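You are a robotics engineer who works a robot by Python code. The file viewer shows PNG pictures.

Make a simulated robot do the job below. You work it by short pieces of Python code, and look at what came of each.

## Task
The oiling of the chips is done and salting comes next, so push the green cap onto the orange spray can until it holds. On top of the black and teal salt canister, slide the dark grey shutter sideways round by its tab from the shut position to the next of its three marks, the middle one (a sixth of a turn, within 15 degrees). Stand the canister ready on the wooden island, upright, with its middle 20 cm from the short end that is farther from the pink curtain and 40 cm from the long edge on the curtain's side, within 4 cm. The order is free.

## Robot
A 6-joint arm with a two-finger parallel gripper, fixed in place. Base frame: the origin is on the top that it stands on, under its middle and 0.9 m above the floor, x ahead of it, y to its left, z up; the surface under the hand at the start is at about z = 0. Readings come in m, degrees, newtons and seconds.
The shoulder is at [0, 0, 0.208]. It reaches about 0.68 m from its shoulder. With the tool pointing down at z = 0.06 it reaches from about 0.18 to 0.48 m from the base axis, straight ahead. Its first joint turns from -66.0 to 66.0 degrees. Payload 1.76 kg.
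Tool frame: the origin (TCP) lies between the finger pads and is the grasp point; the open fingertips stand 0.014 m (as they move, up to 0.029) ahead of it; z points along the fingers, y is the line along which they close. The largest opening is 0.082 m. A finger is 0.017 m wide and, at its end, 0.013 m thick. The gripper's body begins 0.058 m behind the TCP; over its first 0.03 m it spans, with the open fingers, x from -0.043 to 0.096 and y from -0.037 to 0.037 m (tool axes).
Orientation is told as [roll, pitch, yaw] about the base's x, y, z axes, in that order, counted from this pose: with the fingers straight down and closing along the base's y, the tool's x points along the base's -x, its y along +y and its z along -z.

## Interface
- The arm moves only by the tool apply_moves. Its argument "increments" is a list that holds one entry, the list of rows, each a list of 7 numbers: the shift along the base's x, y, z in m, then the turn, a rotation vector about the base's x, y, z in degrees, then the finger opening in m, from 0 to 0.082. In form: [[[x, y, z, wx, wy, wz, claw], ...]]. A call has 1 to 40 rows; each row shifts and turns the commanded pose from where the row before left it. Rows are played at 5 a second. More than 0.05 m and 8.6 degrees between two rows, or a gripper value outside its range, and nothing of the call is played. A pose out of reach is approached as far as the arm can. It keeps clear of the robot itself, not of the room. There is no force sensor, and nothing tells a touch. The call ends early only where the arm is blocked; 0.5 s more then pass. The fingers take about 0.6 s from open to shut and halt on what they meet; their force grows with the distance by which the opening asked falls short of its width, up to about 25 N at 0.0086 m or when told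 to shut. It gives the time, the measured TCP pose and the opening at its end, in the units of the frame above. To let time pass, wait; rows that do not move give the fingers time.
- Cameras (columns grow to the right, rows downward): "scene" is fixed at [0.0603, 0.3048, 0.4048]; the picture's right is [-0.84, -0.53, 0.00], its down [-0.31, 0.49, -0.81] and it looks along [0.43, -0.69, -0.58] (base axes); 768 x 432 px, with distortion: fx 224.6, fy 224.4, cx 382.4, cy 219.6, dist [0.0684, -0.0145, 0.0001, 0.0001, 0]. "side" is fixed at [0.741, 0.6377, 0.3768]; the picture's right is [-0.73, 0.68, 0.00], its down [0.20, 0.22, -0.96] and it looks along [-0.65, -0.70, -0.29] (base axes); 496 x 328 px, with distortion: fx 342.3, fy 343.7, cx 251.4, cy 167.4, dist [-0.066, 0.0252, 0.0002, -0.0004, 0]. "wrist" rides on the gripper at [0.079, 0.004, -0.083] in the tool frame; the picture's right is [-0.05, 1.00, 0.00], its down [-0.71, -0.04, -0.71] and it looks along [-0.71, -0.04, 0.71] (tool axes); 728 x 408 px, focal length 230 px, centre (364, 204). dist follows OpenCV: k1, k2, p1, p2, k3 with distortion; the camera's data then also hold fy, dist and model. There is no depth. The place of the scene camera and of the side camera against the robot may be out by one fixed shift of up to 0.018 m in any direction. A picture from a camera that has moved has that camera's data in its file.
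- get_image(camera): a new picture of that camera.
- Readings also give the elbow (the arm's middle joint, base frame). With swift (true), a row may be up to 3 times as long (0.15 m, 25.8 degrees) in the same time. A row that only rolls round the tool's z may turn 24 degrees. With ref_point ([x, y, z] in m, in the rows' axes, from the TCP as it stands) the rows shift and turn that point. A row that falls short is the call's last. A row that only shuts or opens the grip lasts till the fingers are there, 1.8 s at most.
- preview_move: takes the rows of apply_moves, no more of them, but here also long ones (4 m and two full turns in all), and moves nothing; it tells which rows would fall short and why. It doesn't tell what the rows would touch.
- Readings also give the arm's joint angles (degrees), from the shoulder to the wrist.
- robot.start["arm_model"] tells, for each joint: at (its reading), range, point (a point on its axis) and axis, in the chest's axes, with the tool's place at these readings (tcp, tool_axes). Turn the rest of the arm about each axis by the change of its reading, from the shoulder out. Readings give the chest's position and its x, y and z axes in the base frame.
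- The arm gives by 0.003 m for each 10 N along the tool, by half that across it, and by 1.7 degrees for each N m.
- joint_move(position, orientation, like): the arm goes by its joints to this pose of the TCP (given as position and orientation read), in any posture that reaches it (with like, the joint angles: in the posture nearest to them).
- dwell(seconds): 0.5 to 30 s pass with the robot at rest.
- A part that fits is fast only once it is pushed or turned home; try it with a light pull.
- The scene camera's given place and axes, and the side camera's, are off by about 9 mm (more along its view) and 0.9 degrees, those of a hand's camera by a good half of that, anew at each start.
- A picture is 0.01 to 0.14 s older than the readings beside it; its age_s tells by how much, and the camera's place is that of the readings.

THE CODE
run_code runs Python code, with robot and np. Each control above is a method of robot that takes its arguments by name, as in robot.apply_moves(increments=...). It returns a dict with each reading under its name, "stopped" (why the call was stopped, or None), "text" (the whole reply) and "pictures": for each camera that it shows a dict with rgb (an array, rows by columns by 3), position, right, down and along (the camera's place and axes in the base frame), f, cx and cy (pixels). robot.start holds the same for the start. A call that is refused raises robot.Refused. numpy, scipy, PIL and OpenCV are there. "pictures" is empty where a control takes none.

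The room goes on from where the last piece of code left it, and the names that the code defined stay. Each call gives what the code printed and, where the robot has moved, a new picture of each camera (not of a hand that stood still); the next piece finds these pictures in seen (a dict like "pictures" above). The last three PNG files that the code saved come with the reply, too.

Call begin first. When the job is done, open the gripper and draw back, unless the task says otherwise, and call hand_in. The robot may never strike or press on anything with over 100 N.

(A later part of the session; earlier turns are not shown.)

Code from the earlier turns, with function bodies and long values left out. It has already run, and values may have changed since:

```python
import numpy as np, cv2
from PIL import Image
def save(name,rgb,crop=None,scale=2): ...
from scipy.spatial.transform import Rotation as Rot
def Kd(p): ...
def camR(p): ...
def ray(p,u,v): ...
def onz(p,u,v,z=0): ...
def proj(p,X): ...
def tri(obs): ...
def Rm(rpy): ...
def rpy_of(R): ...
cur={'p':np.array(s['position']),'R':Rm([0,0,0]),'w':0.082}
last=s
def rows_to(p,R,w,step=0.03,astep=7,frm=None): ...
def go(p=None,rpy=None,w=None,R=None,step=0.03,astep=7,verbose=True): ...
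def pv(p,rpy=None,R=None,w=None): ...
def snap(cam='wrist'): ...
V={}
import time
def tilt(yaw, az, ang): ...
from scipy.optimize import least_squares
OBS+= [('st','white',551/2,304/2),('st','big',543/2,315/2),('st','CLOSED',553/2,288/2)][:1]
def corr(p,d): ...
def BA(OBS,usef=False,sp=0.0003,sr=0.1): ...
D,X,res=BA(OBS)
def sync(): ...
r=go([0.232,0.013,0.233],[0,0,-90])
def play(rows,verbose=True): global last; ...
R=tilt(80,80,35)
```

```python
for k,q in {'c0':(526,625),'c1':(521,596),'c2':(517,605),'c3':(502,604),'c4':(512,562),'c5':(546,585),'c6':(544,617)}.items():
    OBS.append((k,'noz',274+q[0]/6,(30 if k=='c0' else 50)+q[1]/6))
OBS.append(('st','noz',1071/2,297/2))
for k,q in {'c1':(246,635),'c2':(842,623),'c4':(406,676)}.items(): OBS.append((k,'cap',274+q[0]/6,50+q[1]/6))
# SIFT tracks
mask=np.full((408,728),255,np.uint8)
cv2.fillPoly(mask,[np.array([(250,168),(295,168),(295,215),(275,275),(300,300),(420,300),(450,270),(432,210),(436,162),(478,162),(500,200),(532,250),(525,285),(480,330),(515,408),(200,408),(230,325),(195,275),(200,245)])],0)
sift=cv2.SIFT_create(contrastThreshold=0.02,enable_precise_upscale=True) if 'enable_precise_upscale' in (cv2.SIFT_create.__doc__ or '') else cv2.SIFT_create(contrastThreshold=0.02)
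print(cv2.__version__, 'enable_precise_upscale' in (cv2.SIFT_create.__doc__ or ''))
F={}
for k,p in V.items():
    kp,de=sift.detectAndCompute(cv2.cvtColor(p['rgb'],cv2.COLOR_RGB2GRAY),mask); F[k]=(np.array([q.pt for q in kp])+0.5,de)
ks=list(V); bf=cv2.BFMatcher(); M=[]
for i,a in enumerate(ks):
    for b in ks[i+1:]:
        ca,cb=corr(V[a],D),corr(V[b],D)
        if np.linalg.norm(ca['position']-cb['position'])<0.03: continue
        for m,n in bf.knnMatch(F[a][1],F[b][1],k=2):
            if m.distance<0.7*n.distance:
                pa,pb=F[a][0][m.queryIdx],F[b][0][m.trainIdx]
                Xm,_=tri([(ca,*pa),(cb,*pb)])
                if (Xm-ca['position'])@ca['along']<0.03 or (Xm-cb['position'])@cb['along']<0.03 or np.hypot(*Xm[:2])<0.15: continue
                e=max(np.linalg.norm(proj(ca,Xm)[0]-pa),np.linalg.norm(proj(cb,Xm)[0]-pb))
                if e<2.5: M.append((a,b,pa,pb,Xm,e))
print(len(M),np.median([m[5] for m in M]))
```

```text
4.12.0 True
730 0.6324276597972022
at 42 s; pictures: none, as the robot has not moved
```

```python
def nrays(p,uv):
    uv=np.atleast_2d(uv); n=np.c_[(uv[:,0]-p['cx'])/p['f'],(uv[:,1]-p['cy'])/p['f'],np.ones(len(uv))]
    r=n@camR(p); return r/np.linalg.norm(r,axis=1,keepdims=True)
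def pj(p,X):
    c=(np.atleast_2d(X)-p['position'])@camR(p).T
    return np.c_[p['cx']+p['f']*c[:,0]/c[:,2],p['cy']+p['f']*c[:,1]/c[:,2]]
def BA2(OBS,M,sp=0.0003,sr=0.1,usef=False):
    from collections import defaultdict
    G=defaultdict(list)
    for m in M: G[(m[0],m[1])].append(m)
    G={k:(np.array([m[2] for m in v]),np.array([m[3] for m in v])) for k,v in G.items()}
    pn=sorted({o[1] for o in OBS}); vn=sorted({o[0] for o in OBS}|{a for k in G for a in k})
    X0=np.array([tri([(V[k],u,v) for k,m,u,v in OBS if m==n])[0] for n in pn])
    def f(x):
        d=x[:7].copy(); X=x[7:7+3*len(pn)].reshape(-1,3); e=x[7+3*len(pn):].reshape(-1,6)
        C={k:corr(corr(V[k],d),e[i]) for i,k in enumerate(vn)}
        r=[(pj(C[k],X[pn.index(n)])[0]-[u,v])/0.3 for k,n,u,v in OBS]
        ep=[]
        for (a,b),(pa,pb) in G.items():
            ra,rb=nrays(C[a],pa),nrays(C[b],pb); t=C[b]['position']-C[a]['position']; t/=np.linalg.norm(t)
            na,nb=np.cross(t,ra),np.cross(t,rb)
            ep.append((na*rb).sum(1)/np.sqrt((na**2).sum(1)+(nb**2).sum(1))*260/0.5)
        rob=lambda z: np.sign(z)*np.sqrt(2*np.log1p(z*z/2))
        return np.concatenate([rob(np.ravel(r)),rob(np.concatenate(ep)),d[:3]/0.005,d[3:6]/np.radians(0.6),[d[6]/(0.01 if usef else 1e-5)],(e[:,:3]/sp).ravel(),(e[:,3:]/np.radians(sr)).ravel()])
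    x0=np.concatenate([D,X0.ravel(),np.zeros(6*len(vn))])
    so=least_squares(f,x0,x_scale=0.001,max_nfev=25)
    cov=np.linalg.inv(so.jac.T@so.jac); sd_=np.sqrt(np.diag(cov))
    x=so.x; print('d',x[:3],np.degrees(x[3:6]),x[6],'sd',sd_[:3],np.degrees(sd_[3:6]),sd_[6],'cost',so.cost)
    X={n:x[7+3*i:10+3*i] for i,n in enumerate(pn)}
    for i,n in enumerate(pn): print(n,X[n],sd_[7+3*i:10+3*i])
    E={k:x[7+3*len(pn):].reshape(-1,6)[i] for i,k in enumerate(vn)}
    for k in vn: print(k,np.round(E[k][:3]*1000,1),np.round(np.degrees(E[k][3:]),2))
    return x[:7],X,E
t0=time.time()
D3,X3,E3=BA2(OBS,M,sp=0.0005,sr=0.15); print(time.time()-t0)
```

```text
d [ 0.0006 -0.0011 -0.0013] [-0.1179  0.1608 -0.316 ] -4.52913170526469e-09 sd [0.0002 0.0005 0.0006] [0.0579 0.0728 0.0752] 9.999880800603908e-06 cost 315.3698706734789
CLOSED [ 0.2172 -0.3035  0.1672] [0.0002 0.0002 0.0007]
POUR [ 0.2529 -0.3264  0.1673] [0.0002 0.0002 0.0007]
SPR [ 0.2283 -0.3252  0.1672] [0.0002 0.0002 0.0007]
big [ 0.2355 -0.314   0.1679] [0.0002 0.0002 0.0007]
cap [ 0.1966 -0.1024  0.0374] [0.0005 0.0014 0.0022]
noz [0.2304 0.0141 0.1838] [0.0002 0.0002 0.0008]
small [ 0.2466 -0.3144  0.1684] [0.0002 0.0002 0.0007]
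white [ 0.2277 -0.3039  0.1715] [0.0002 0.0002 0.0007]
c0 [ 0.1  0.1 -0.1] [-0.05  0.02 -0.1 ]
c1 [-0.2  0.3  0.1] [-0.   -0.07  0.07]
c2 [ 0.2 -0.4  0.2] [-0.01 -0.01  0.  ]
c3 [ 0.2 -0.3  0.1] [0.1  0.06 0.06]
c4 [-0.1 -0.  -0.2] [-0.05 -0.   -0.  ]
c5 [-0.1 -0.1 -0.2] [ 0.02  0.09 -0.04]
c6 [0.  0.3 0.2] [-0.07 -0.1  -0.16]
m0 [-0.2 -0.  -0.2] [ 0.02 -0.07 -0.02]
s0 [-0.6 -0.  -0.1] [-0.01 -0.1  -0.02]
s1 [ 0.4 -0.4  0.2] [-0.02  0.02 -0.09]
s2 [0.3 0.1 0.1] [ 0.05  0.09 -0.03]
s3 [0.  0.3 0.1] [ 0.07  0.08 -0.  ]
s4 [-0.3 -0.3 -0.3] [ 0.02 -0.01  0.14]
s5 [0.8 0.1 0.1] [-0.02 -0.03  0.21]
s6 [-1.3  0.   0.1] [-0.08 -0.06 -0.04]
s7 [ 0.2 -0.  -0.3] [-0.02  0.02 -0.06]
s8 [ 0.  -0.1 -0.1] [-0.01  0.07  0.1 ]
s9 [-0.   0.1 -0. ] [-0.04 -0.05 -0.06]
st [ 0.5  0.3 -0. ] [0.09 0.05 0.01]
67.19650936126709
at 42 s; pictures: none, as the robot has not moved
```

```python
D=D3
C={k:corr(corr(V[k],D),E3[k]) for k in V}
from scipy.ndimage import map_coordinates, gaussian_filter
def circ(c,r,th): return np.c_[c[0]+r*np.cos(th),c[1]+r*np.sin(th),np.full(len(th),c[2])]
def samp(im,uv): return np.stack([map_coordinates(im[...,i],[uv[...,1]-0.5,uv[...,0]-0.5],order=1,mode='nearest') for i in range(im.shape[2])],-1)
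def fitcirc(cams,c,r,arc=(-180,180),win=2.5,it=4,fix=None,n=72,verbose=True):
    # arc: angles relative to direction towards the camera
    x=np.array([*c,r],float)
    for i in range(it):
        data=[]
        for p in cams:
            im=p['rgb'].astype(float)
            a0=np.arctan2(p['position'][1]-x[1],p['position'][0]-x[0])
            th=a0+np.radians(np.linspace(arc[0],arc[1],n,endpoint=False))
            uv=pj(p,circ(x[:3],x[3],th)); t=pj(p,circ(x[:3],x[3],th+0.01))-uv; t/=np.linalg.norm(t,axis=1,keepdims=True); nn=np.c_[t[:,1],-t[:,0]]
            w=win if i<2 else min(win,1.5)
            ss=np.arange(-w,w+0.01,0.1); pts=uv[:,None]+ss[None,:,None]*nn[:,None]
            g=np.linalg.norm(samp(im,pts+0.7*nn[:,None])-samp(im,pts-0.7*nn[:,None]),axis=-1)
            j=g.argmax(1); ok=(j>0)&(j<len(ss)-1)&(g.max(1)>8)&(uv[:,0]>2)&(uv[:,0]<725)&(uv[:,1]>2)&(uv[:,1]<405)
            data.append((p,th[ok],pts[np.arange(len(th)),j][ok],nn[ok]))
        free=[i for i in range(4) if not fix or i not in fix]
        def f(y):
            z=x.copy(); z[free]=y
            return np.concatenate([((pj(p,circ(z[:3],z[3],th))-q)*nn).sum(1) for p,th,q,nn in data if len(th)])
        so=least_squares(f,x[free],loss='cauchy',f_scale=0.3,x_scale=0.001); x[free]=so.x
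    if verbose: print('circle',x,'n',len(so.fun),'med',round(float(np.median(np.abs(so.fun))),2))
    return x
def overlay(name,p,circles=(),crop=None,scale=6,pts=(),lines=()):
    if crop is None:
        c=proj(p,circles[0][:3])[0].astype(int); crop=(c[0]-80,c[1]-70,c[0]+80,c[1]+70)
    im=np.array(Image.fromarray(p['rgb']).crop(crop).resize((int((crop[2]-crop[0])*scale),int((crop[3]-crop[1])*scale)),Image.LANCZOS))
    for x in circles:
        for q in (proj(p,circ(x[:3],x[3],np.linspace(0,2*np.pi,48,endpoint=False)))-crop[:2])*scale: cv2.circle(im,(int(q[0]),int(q[1])),1,(0,255,255),-1)
    for X in pts:
        q=(proj(p,X)[0]-crop[:2])*scale; cv2.drawMarker(im,(int(q[0]),int(q[1])),(255,0,0),cv2.MARKER_CROSS,10,1)
    for A,B in lines:
        for q in (proj(p,np.linspace(A,B,30))-crop[:2])*scale: cv2.circle(im,(int(q[0]),int(q[1])),1,(255,0,255),-1)
    if name: Image.fromarray(im).save(name)
    return im
cc=[C[k] for k in ['c0','c1','c2','c3','c4','c5','c6']]
noz=fitcirc(cc,X3['noz'],0.0073)
# initial guesses
def guess(p,top,l,rr,cx):
    o,r=ray(p,*top); 
    return
rim0=tri([(C['c1'],274+524/6,50+430/6),(C['c2'],274+520/6,50+440/6),(C['c6'],274+543/6,50+455/6),(C['c5'],274+546/6,50+420/6)])[0]; print(rim0)
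rim=fitcirc(cc,[0.2304,0.0141,0.153],0.0265,arc=(-140,140),win=4)
cup=fitcirc(cc,[0.2304,0.0141,0.1685],0.0163,arc=(-110,110),win=2.5)
gc=[C[k] for k in ['c0','c1','c2','c3','c4','c5','st']]
capt=fitcirc(gc,[0.1966,-0.1024,0.0374],0.0195,win=4)
capb=fitcirc(gc,[capt[0],capt[1],0],0.0205,arc=(-60,60),win=3,fix=[0,1])
overlay('a.png',C['c1'],[rim,noz,cup,capt,capb]); overlay('b.png',C['c3'],[capt,capb]); overlay('c.png',C['st'],[rim,noz,cup])
```

```text
circle [0.2304 0.0141 0.1844 0.0074] n 467 med 0.2
[0.2303 0.0143 0.1455]
circle [0.2305 0.0139 0.1509 0.0249] n 480 med 0.31
circle [0.2305 0.0142 0.1668 0.0167] n 496 med 0.3
circle [ 0.1976 -0.099   0.0444  0.0236] n 477 med 0.29
circle [ 0.1976 -0.099  -0.0016  0.0258] n 441 med 0.2
at 42 s; pictures: a.png, b.png, c.png
```

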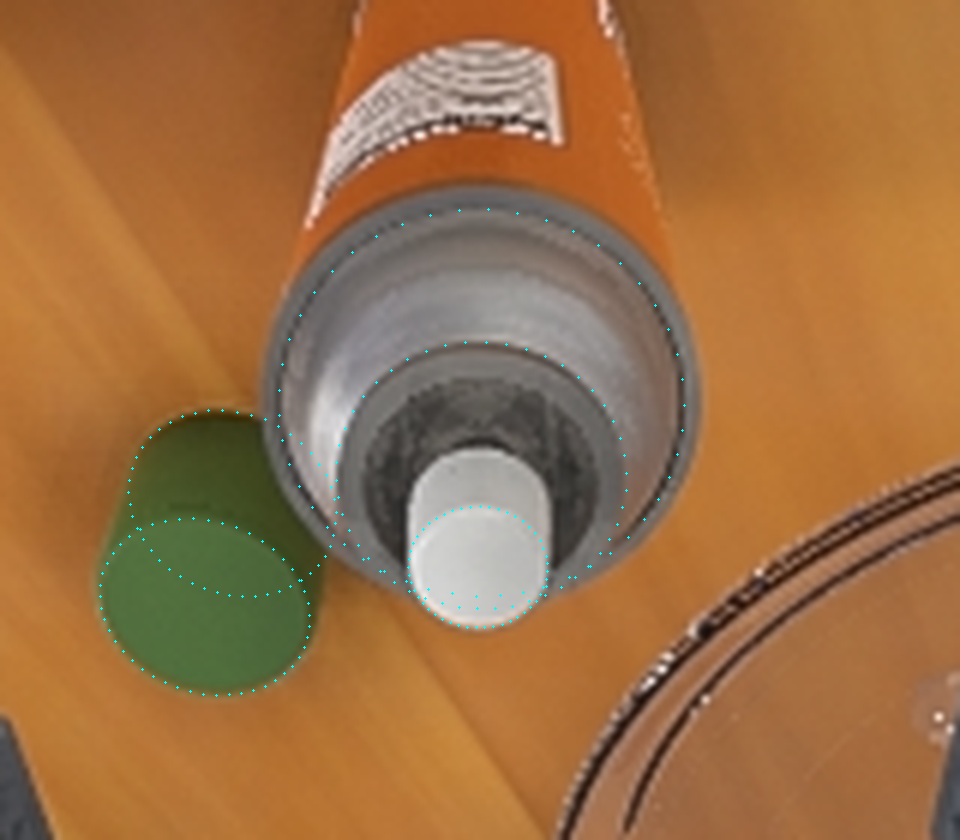

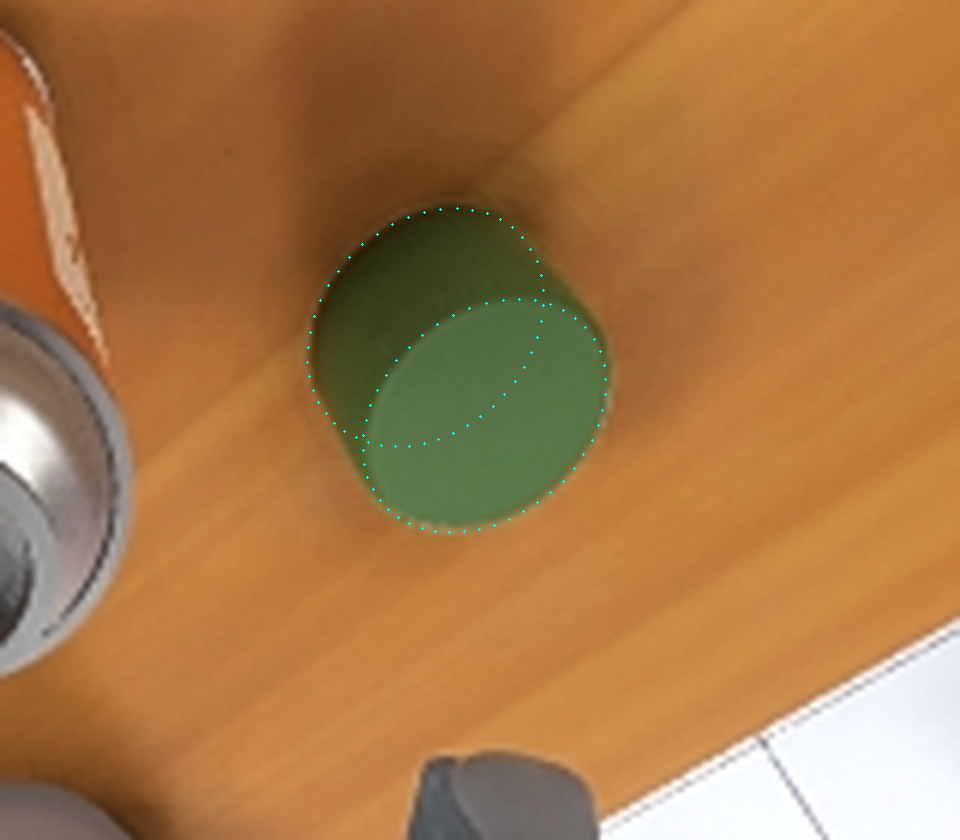

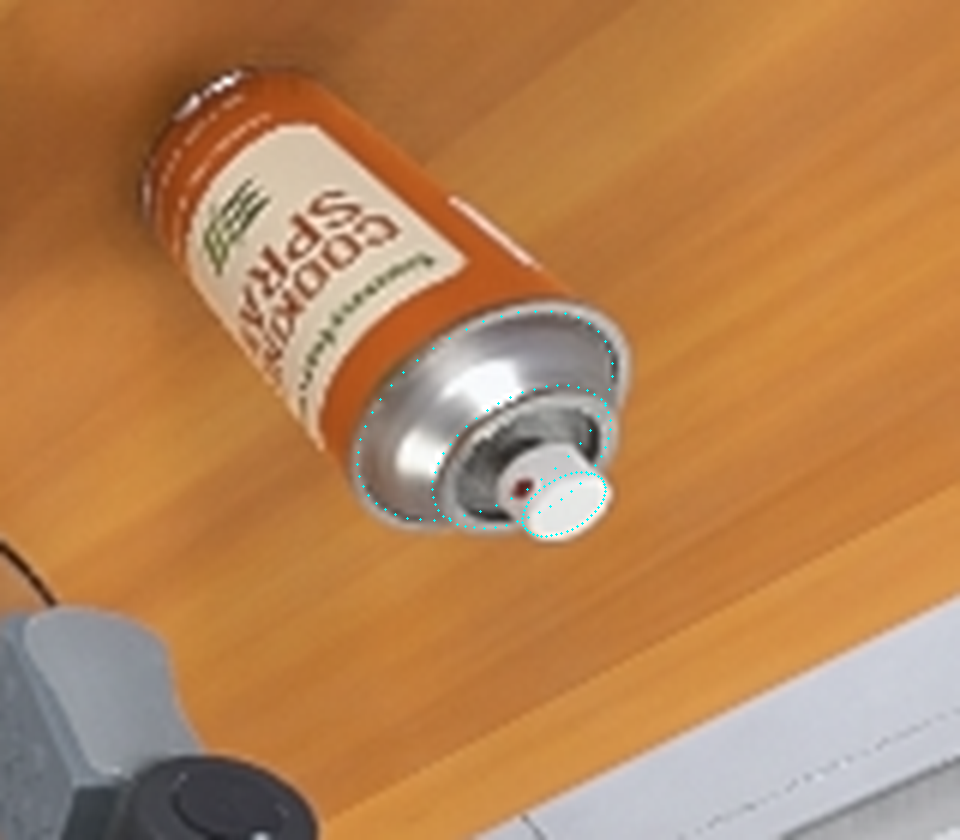

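```python
def snapc():
    return corr(snap(),D)
def grip(w,n=4): 
    return play([[0,0,0,0,0,0,w]]*n)
go([0.1976,-0.099,0.233],[0,0,74]); g0=snapc()
go([0.1976,-0.099,0.13],[0,0,74]); g1=snapc()
grip(0.05); f50=snapc()
grip(0.015); f15=snapc()
grip(0.0); f0=snapc(); fs=snap('scene'); fd=snap('side')
grip(0.082)
save('a.png',f50['rgb'],(264,110,464,290),6);save('b.png',f15['rgb'],(264,110,464,290),6);save('c.png',f0['rgb'],(264,110,464,290),6)
```

```text
t 43.2 pos [0.1975, -0.1024, 0.234] ori [0.4, -0.5, 74.2] w 0.0816 err [-0.0001 -0.0034  0.001 ] J [28.3, -12.7, 0.0, 110.3, -3.1, 82.8, -99.5]
t 44.4 pos [0.1956, -0.1027, 0.1301] ori [0.4, -0.3, 74.3] w 0.0816 err [-0.002  -0.0037  0.0001] J [27.6, -6.2, 0.0, 129.4, -0.3, 57.3, -101.6]
t 45.9 pos [0.1956, -0.1027, 0.1302] ori [0.4, -0.2, 74.3] w 0.0496 err [-0.002  -0.0037  0.0002] J [27.6, -6.2, 0.0, 129.4, -0.3, 57.3, -101.6]
t 47.5 pos [0.1956, -0.1027, 0.1302] ori [0.4, -0.2, 74.3] w 0.0146 err [-0.002  -0.0037  0.0002] J [27.6, -6.2, 0.0, 129.4, -0.3, 57.3, -101.6]
t 48.9 pos [0.1956, -0.1027, 0.1302] ori [0.4, -0.2, 74.3] w 0.0 err [-0.002  -0.0037  0.0002] J [27.6, -6.2, 0.0, 129.4, -0.3, 57.3, -101.6]
t 50.7 pos [0.1956, -0.1027, 0.1302] ori [0.4, -0.2, 74.3] w 0.0819 err [-0.002  -0.0037  0.0002] J [27.6, -6.2, 0.0, 129.4, -0.3, 57.3, -101.6]
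at 51 s; pictures: scene, wrist, side, a.png, b.png, c.png
```

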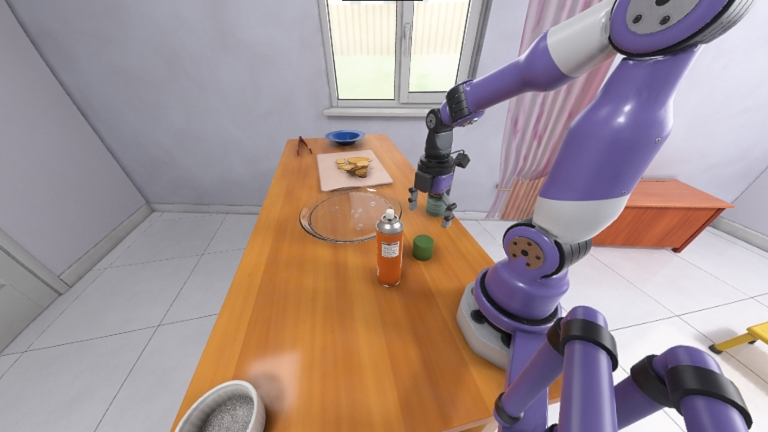

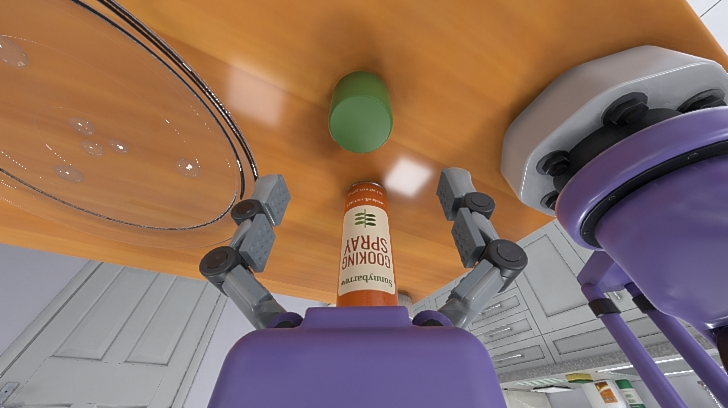

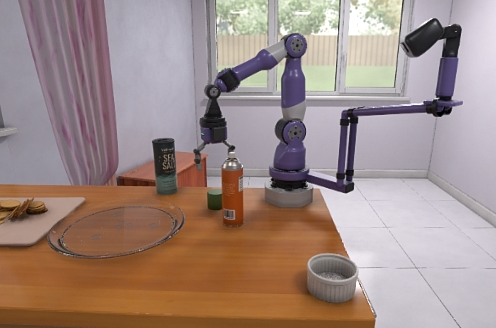

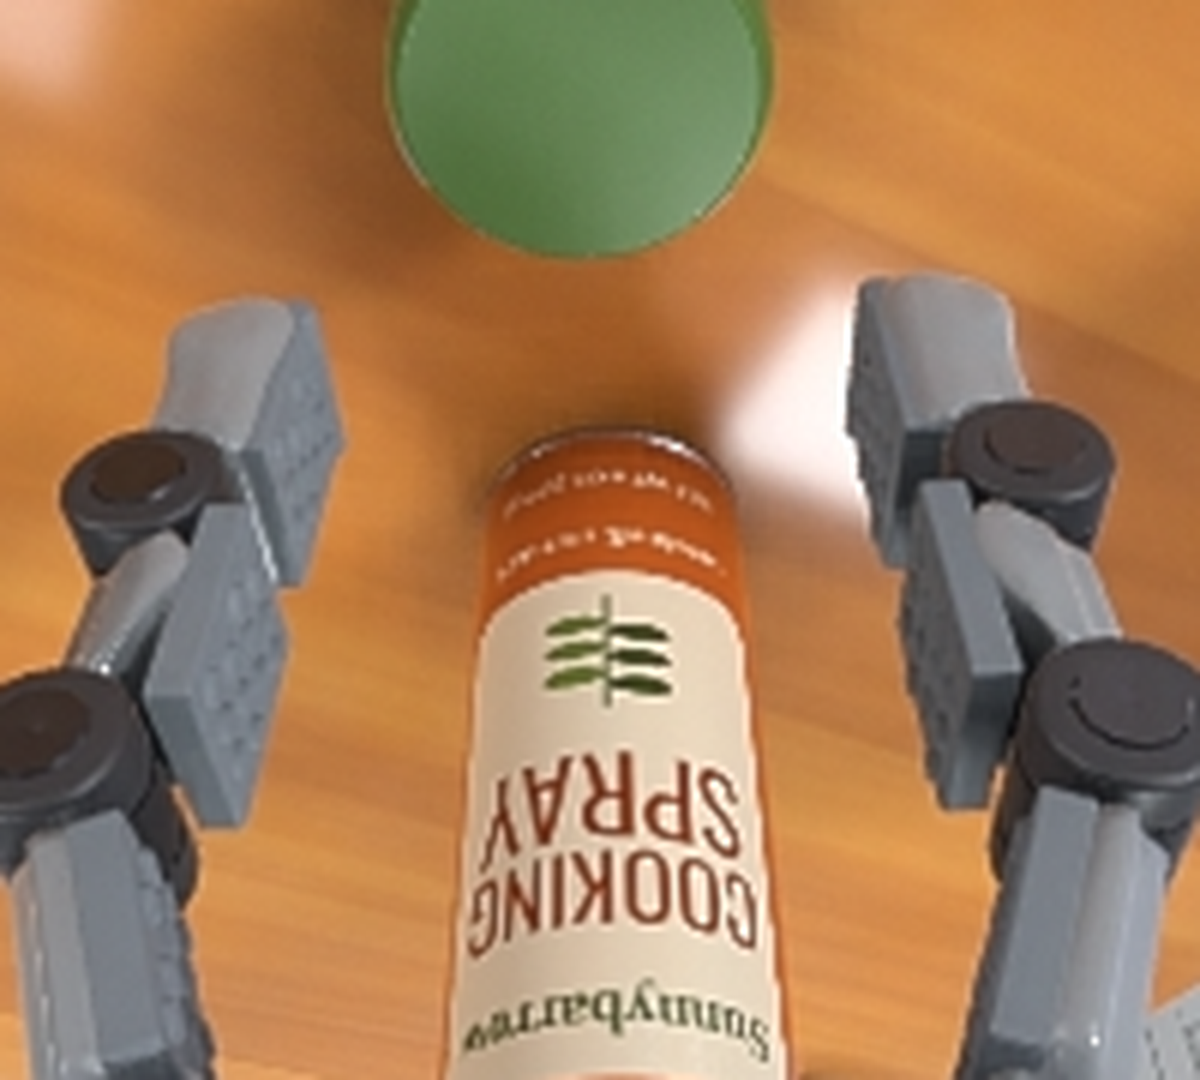

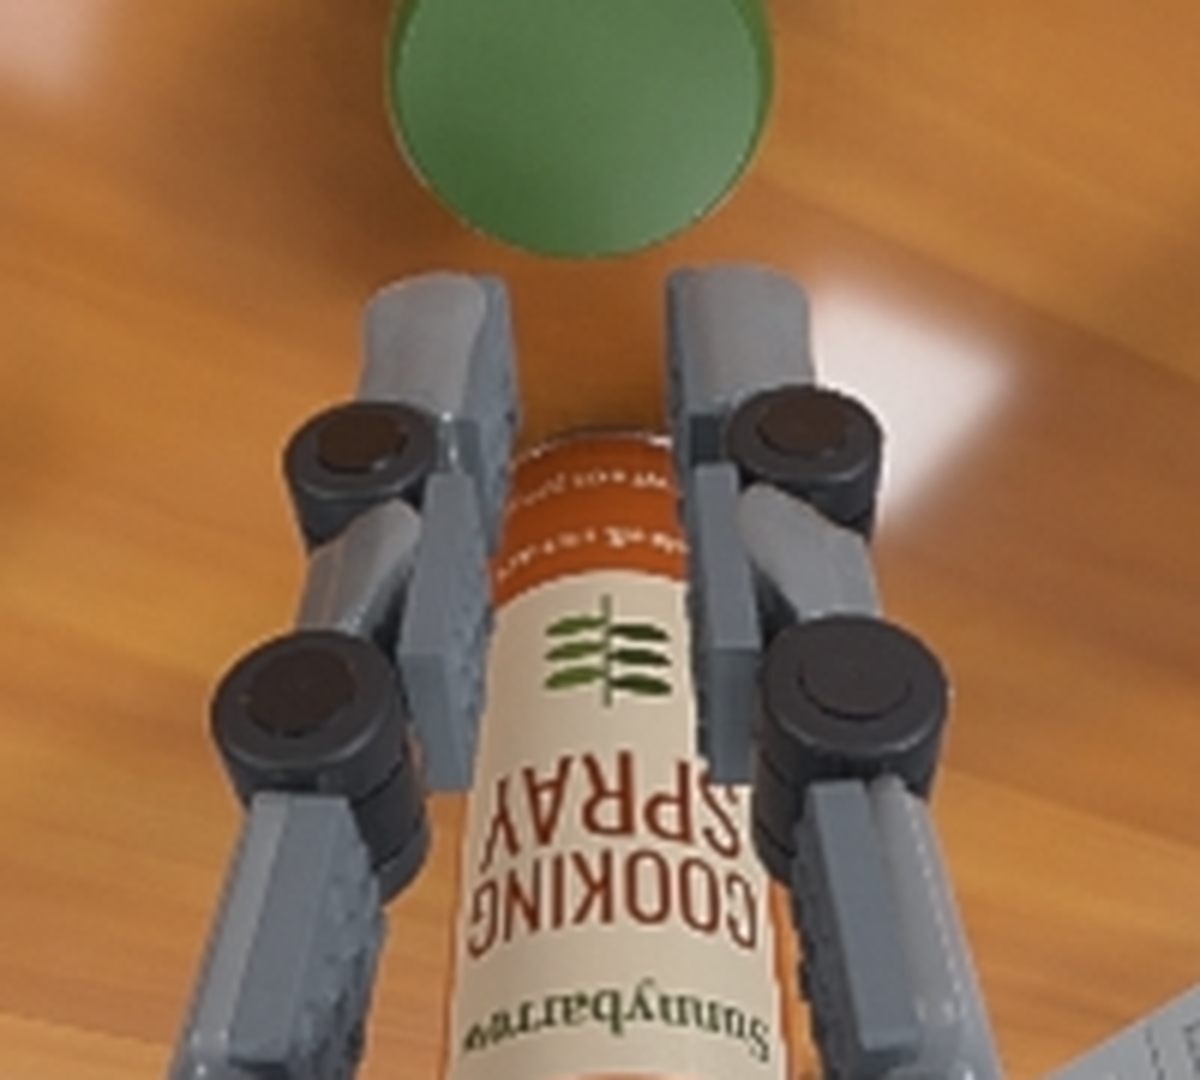

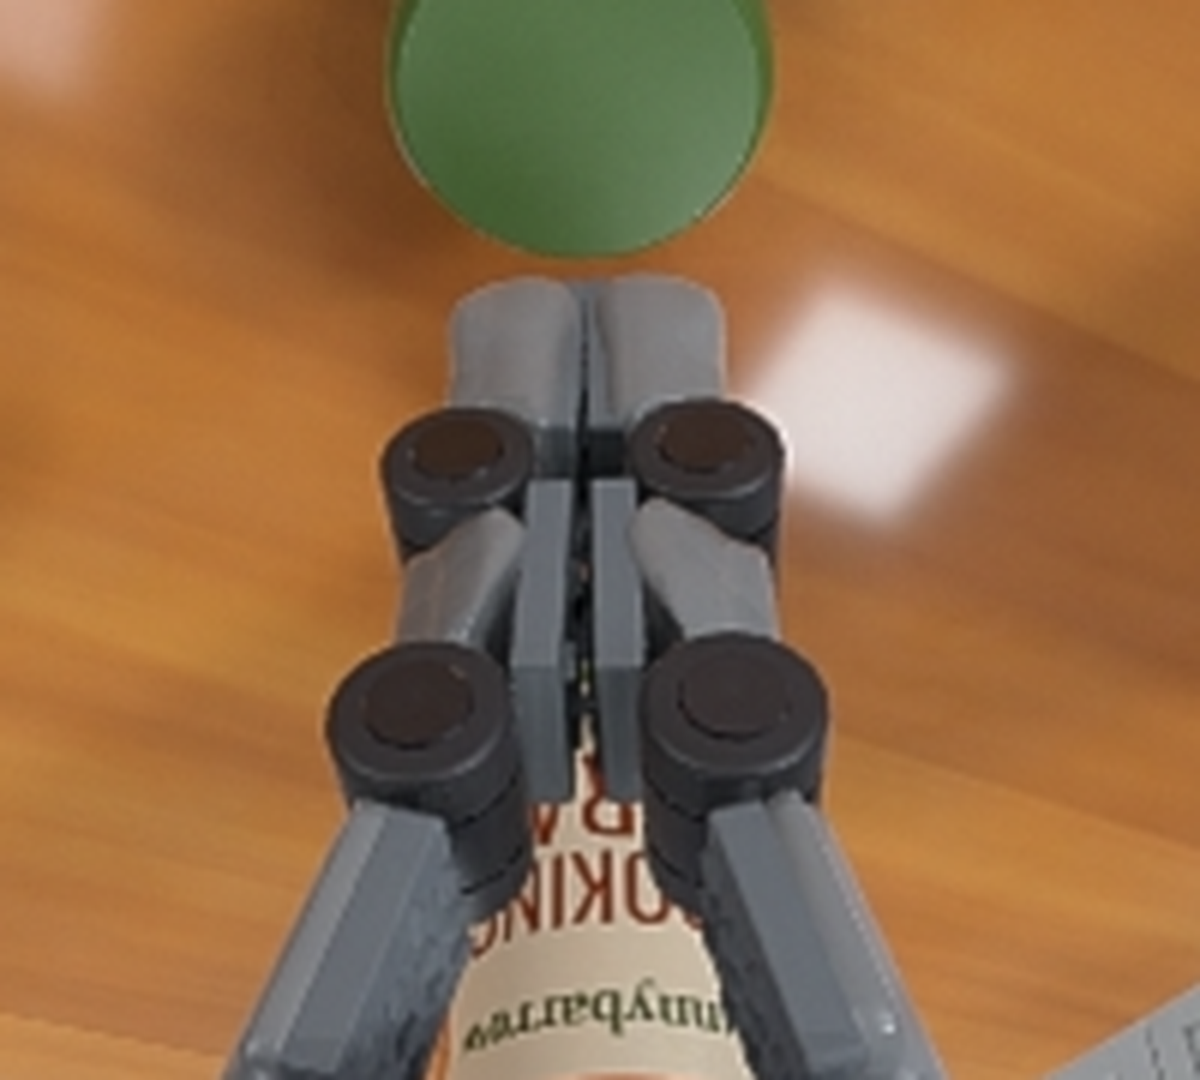

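```python
def toolray(p,u,v):
    o,r=ray(p,u,v); return p['tR'].T@(o-p['tp']), p['tR'].T@r
def at(p,u,v,ax,val):
    o,r=toolray(p,u,v); return o+r*(val-o[ax])/r[ax]
cr=lambda q:(264+q[0]/6,110+q[1]/6)
print('cam in tool',toolray(f50,364,204))
for nm,p,l in [('50',f50,[((309,303),1),((345,440),-1),((246,452),1),((300,585),-1),((858,285),1),((846,432),-1),((905,432),1),((885,565),-1)]),
   ('15',f15,[((503,279),1),((521,420),-1),((472,420),1),((670,272),1),((690,416),1)]),('0',f0,[((587,281),1),((580,428),1)])]:
    for q,sg in l: print(nm,q,at(p,*cr(q),0,sg*0.0085))
capt=fitcirc(gc+[g0,g1,g1],capt[:3],capt[3])
capb=fitcirc([g1],[capt[0],capt[1],0],0.025,arc=(-70,70),win=3,fix=[0,1])
print(fitcirc([g1],capt[:3],capt[3],fix=[2]))
overlay('a.png',g1,[capt,capb])
```

```text
cam in tool (array([ 0.0803,  0.0047, -0.0818]), array([-0.7079, -0.0362,  0.7054]))
50 (309, 303) [ 0.0085 -0.0258  0.025 ]
50 (345, 440) [-0.0085 -0.0257  0.0256]
50 (246, 452) [ 0.0085 -0.0278  0.004 ]
50 (300, 585) [-0.0085 -0.0271  0.0053]
50 (858, 285) [0.0085 0.0244 0.0242]
50 (846, 432) [-0.0085  0.0246  0.024 ]
50 (905, 432) [0.0085 0.0254 0.0034]
50 (885, 565) [-0.0085  0.0257  0.0053]
15 (503, 279) [ 0.0085 -0.008   0.0276]
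15 (521, 420) [-0.0085 -0.0079  0.0278]
15 (472, 420) [ 0.0085 -0.0095  0.007 ]
15 (670, 272) [0.0085 0.0075 0.0276]
15 (690, 416) [0.0085 0.0084 0.0065]
0 (587, 281) [ 0.0085 -0.0002  0.0267]
0 (580, 428) [ 0.0085 -0.0006  0.0055]
circle [ 0.1977 -0.099   0.0443  0.0237] n 662 med 0.33
circle [ 0.1977 -0.099   0.      0.0268] n 71 med 0.33
circle [ 0.1978 -0.0992  0.0443  0.0239] n 62 med 0.29
[ 0.1978 -0.0992  0.0443  0.0239]
at 51 s; pictures: a.png
```

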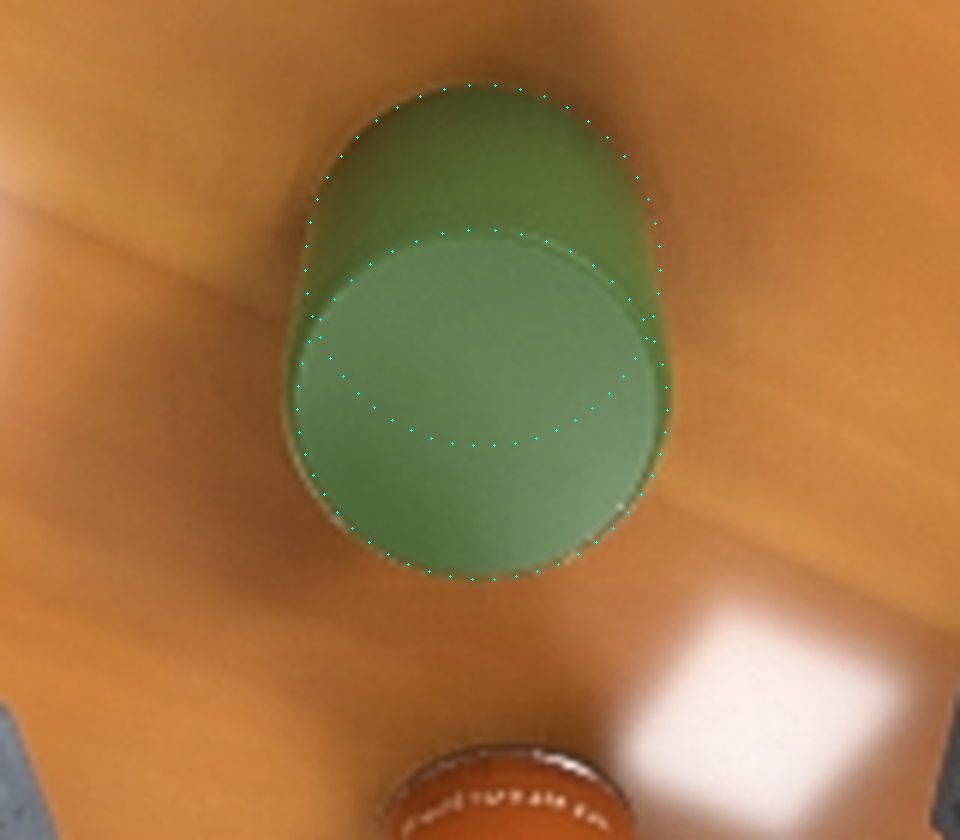

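```python
def settle(p,rpy=None,R=None,tol=0.0005,atol=0.25,n=4,verbose=True,mask=(1,1,1)):
    p=np.array(p,float); R=Rm(rpy) if R is None else R
    for i in range(n):
        e=(p-np.array(last['position']))*mask; rv=Rot.from_matrix(R@Rm(last['orientation']).T).as_rotvec(degrees=True)
        if np.abs(e).max()<=tol and np.abs(rv).max()<=atol: break
        play([[*e,*rv,cur['w']]],False)
    sync()
    if verbose: print('settled',i,last['position'],last['orientation'],last['width'],'err',np.array(last['position'])-p)
def goto(p,rpy=None,R=None,step=0.03,astep=7,**k):
    R=Rm(rpy) if R is None else R
    sync(); go(p,R=R,step=step,astep=astep,verbose=False); settle(p,R=R,**k)
goto([0.1977,-0.0991,0.08],[0,0,74])
goto([0.1977,-0.0991,0.042],[0,0,74],step=0.015)
g2=snapc()
print(fitcirc([g2],capt[:3],capt[3],fix=[2]))
overlay('a.png',g2,[capt,capb],crop=(244,100,484,300),scale=5)
```

```text
settled 3 [0.1986, -0.0973, 0.0797] [0.0, 0.1, 73.8] 0.0819 err [ 0.0009  0.0018 -0.0003]
settled 3 [0.1971, -0.0993, 0.0421] [-0.1, -0.5, 73.8] 0.0819 err [-0.0006 -0.0002  0.0001]
circle [ 0.1989 -0.0978  0.0443  0.0234] n 70 med 0.21
[ 0.1989 -0.0978  0.0443  0.0234]
at 57 s; pictures: scene, wrist, side, a.png
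```

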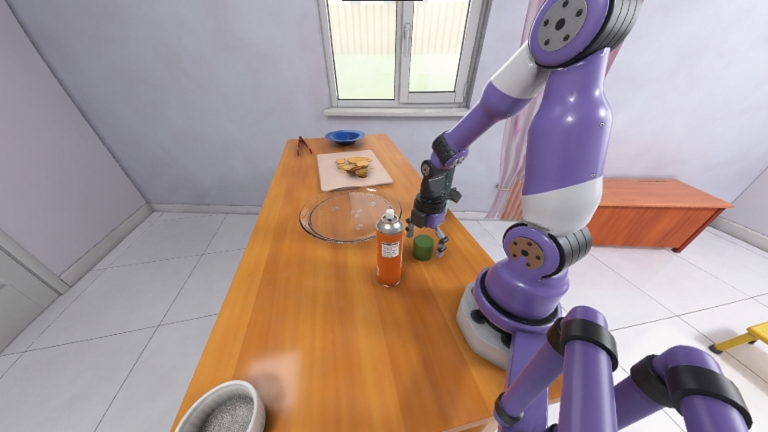

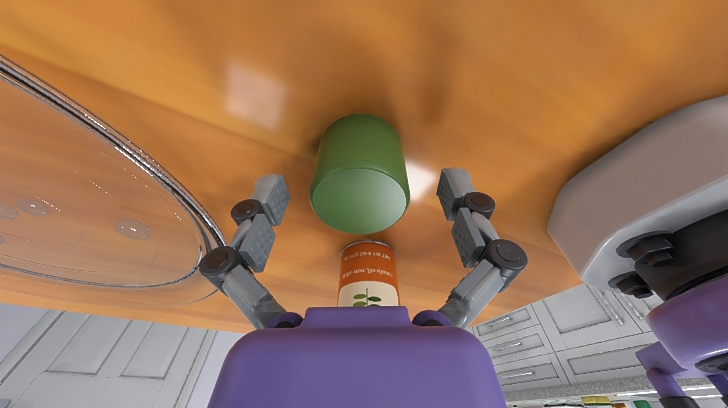

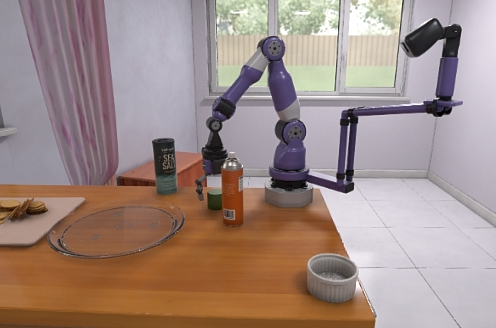

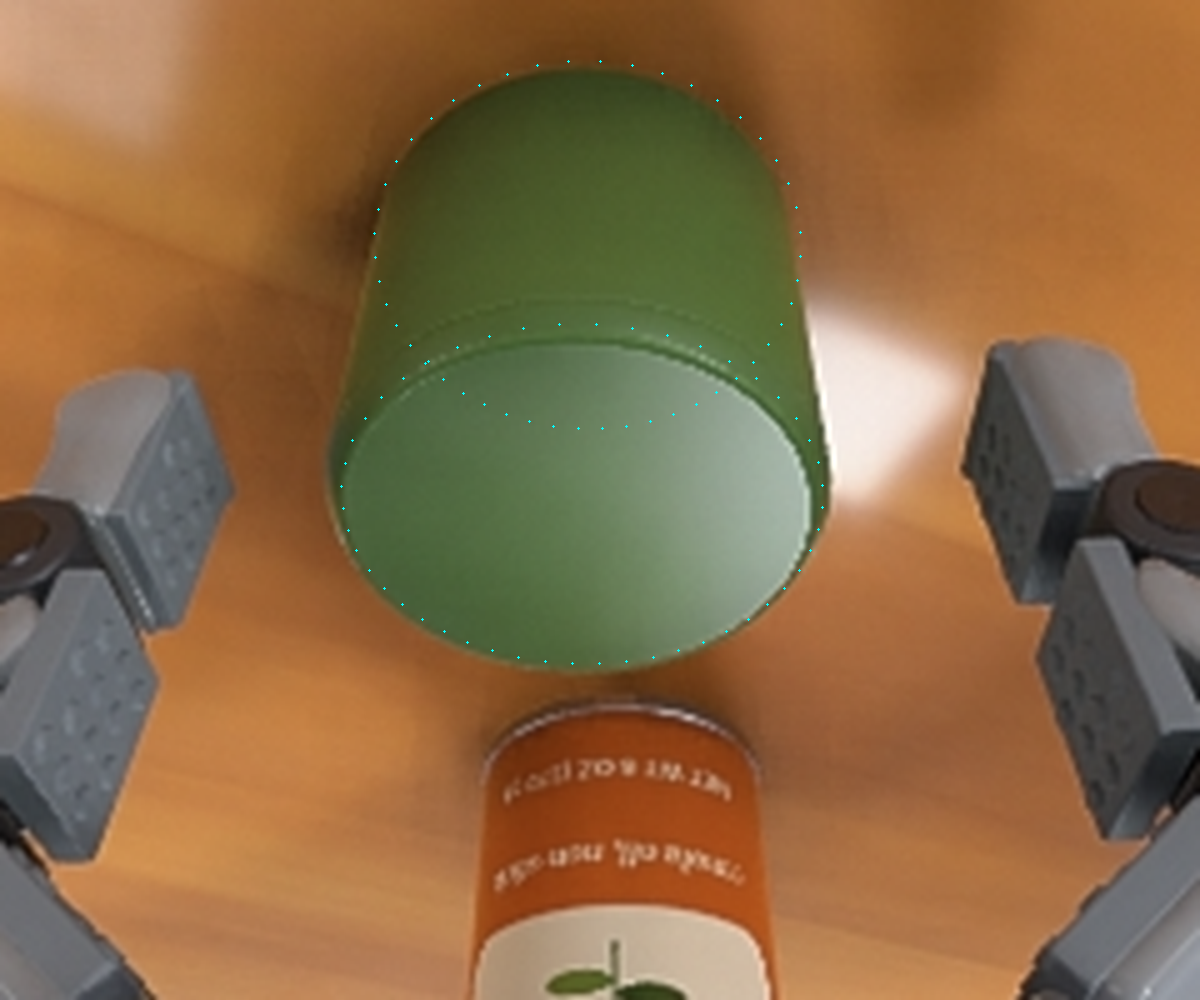

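```python
ct=fitcirc([g1,g2,g0,C['c2'],C['c1'],C['c3']],[0.1985,-0.099,0.046],0.0228,arc=(-100,100),win=1.5)
cb=fitcirc([g1,g2,g0,C['c2'],C['c1'],C['c3']],[0.1985,-0.099,0.0],0.026,arc=(-70,70),win=1.5)
print(last['position'])
sync()
grip(0.06,3); grip(0.0,5)
g3=snapc()
overlay('a.png',g3,[ct,cb],crop=(244,100,484,300),scale=5)
```

```text
circle [ 0.1984 -0.0987  0.0459  0.0234] n 379 med 0.34
circle [ 0.1982 -0.0988 -0.0006  0.026 ] n 410 med 0.31
[0.1971, -0.0993, 0.0421]
t 57.9 pos [0.1973, -0.0992, 0.0421] ori [0.2, -0.2, 73.7] w 0.0601 err [0.0002 0.0001 0.    ] J [26.8, 9.5, 0.0, 136.9, -0.1, 33.9, -100.4]
t 59.7 pos [0.1972, -0.0993, 0.0423] ori [-0.1, -0.5, 73.7] w 0.0528 err [0.0001 0.     0.0002] J [27.3, 9.3, 0.0, 137.1, -0.6, 33.7, -100.7]
at 60 s; pictures: scene, wrist, side, a.png
```

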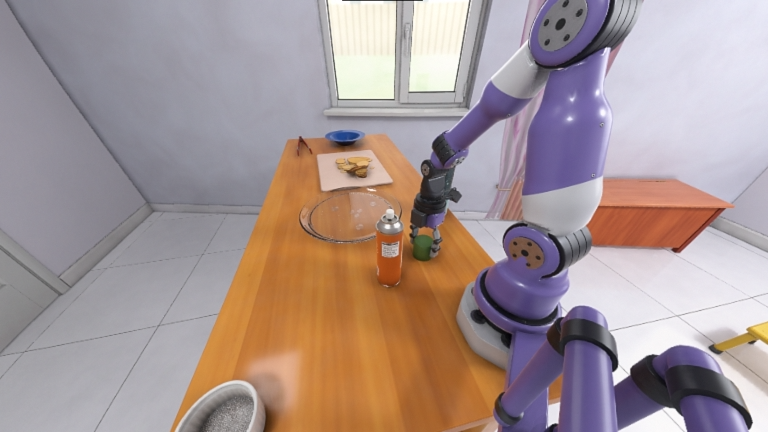

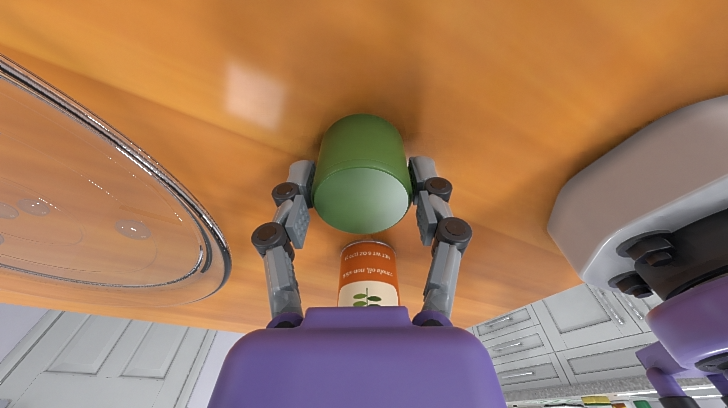

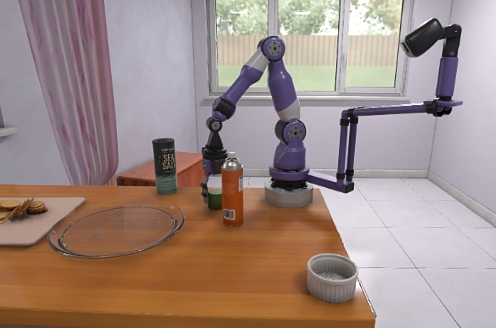

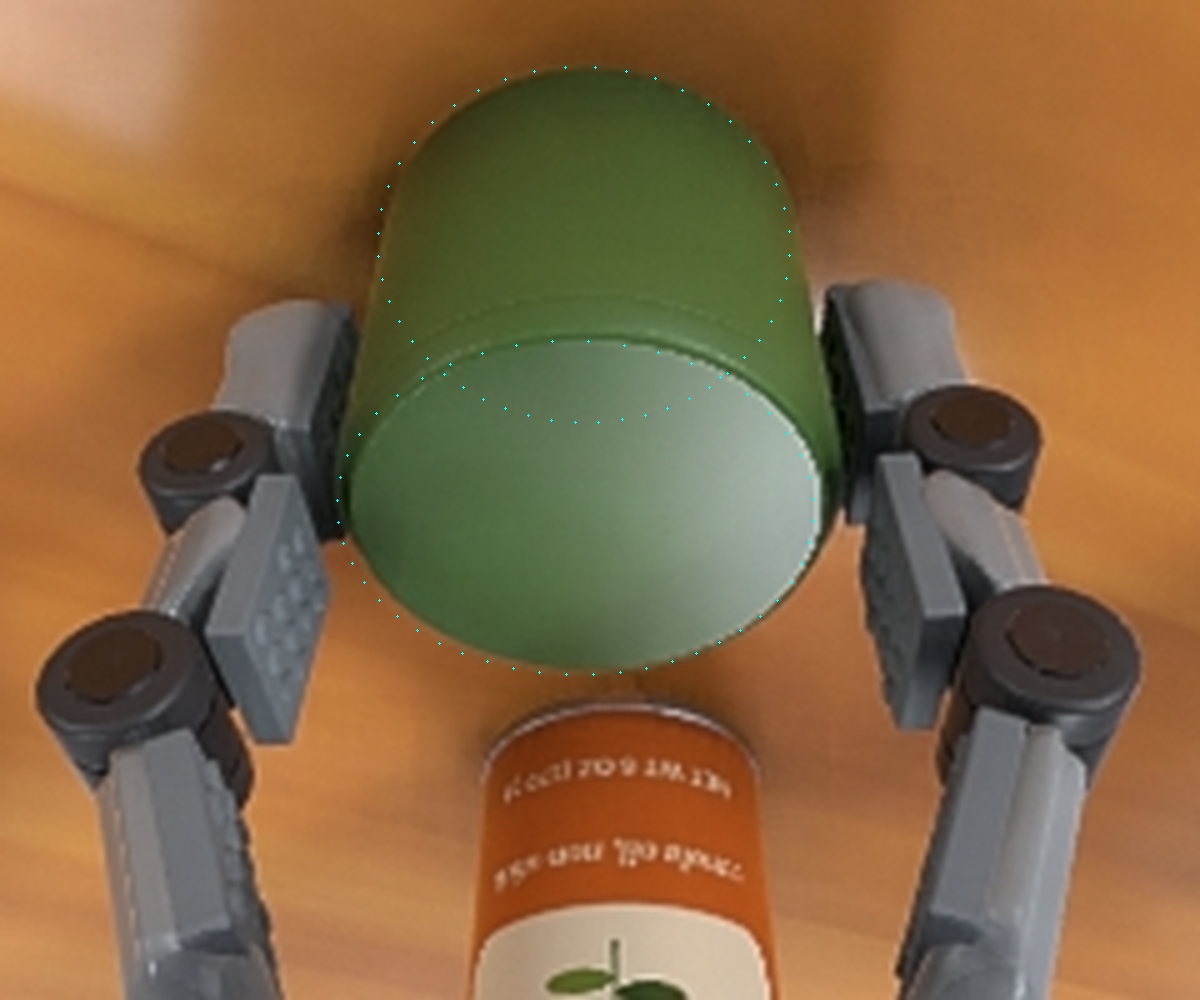

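```python
sync(); go([0.1972,-0.0993,0.08],[0,0,74],step=0.015)
go([0.1975,-0.0993,0.25],[0,0,74])
g4=snapc()
CAN=np.array([0.2305,0.0141])
fw=np.array([np.cos(np.radians(74)),np.sin(np.radians(74))])
tx=CAN-0.0006*fw
goto([*tx,0.245],[0,0,74])
g5=snapc()
def held(p):
    # cap circles predicted in this view
    o=p['tp']+p['tR']@np.array([-0.0006,0,0])
    return [[o[0],o[1],o[2]+0.0036,0.0231],[o[0],o[1],o[2]-0.0425,0.0262]]
overlay('a.png',g5,held(g5)+[rim],crop=(244,30,484,250),scale=5)
save('b.png',snap('scene')['rgb'],(330,130,450,300),6)
save('c.png',snap('side')['rgb'],(190,100,280,235),7)
```

```text
t 60.7 pos [0.197, -0.0999, 0.081] ori [-0.2, 0.3, 74.2] w 0.0528 err [-0.0002 -0.0006  0.001 ] J [26.7, 1.0, 0.0, 135.1, 0.2, 43.5, -101.1]
t 62.4 pos [0.1986, -0.0984, 0.25] ori [-0.2, 0.2, 74.1] w 0.0528 err [0.0011 0.0009 0.    ] J [25.5, -13.6, 0.0, 107.7, 2.5, 85.6, -102.1]
settled 3 [0.2287, 0.0137, 0.2432] [0.2, 0.0, 74.0] 0.0528 err [-0.0016  0.0002 -0.0018]
at 66 s; pictures: scene, wrist, side, a.png, b.png, c.png
```

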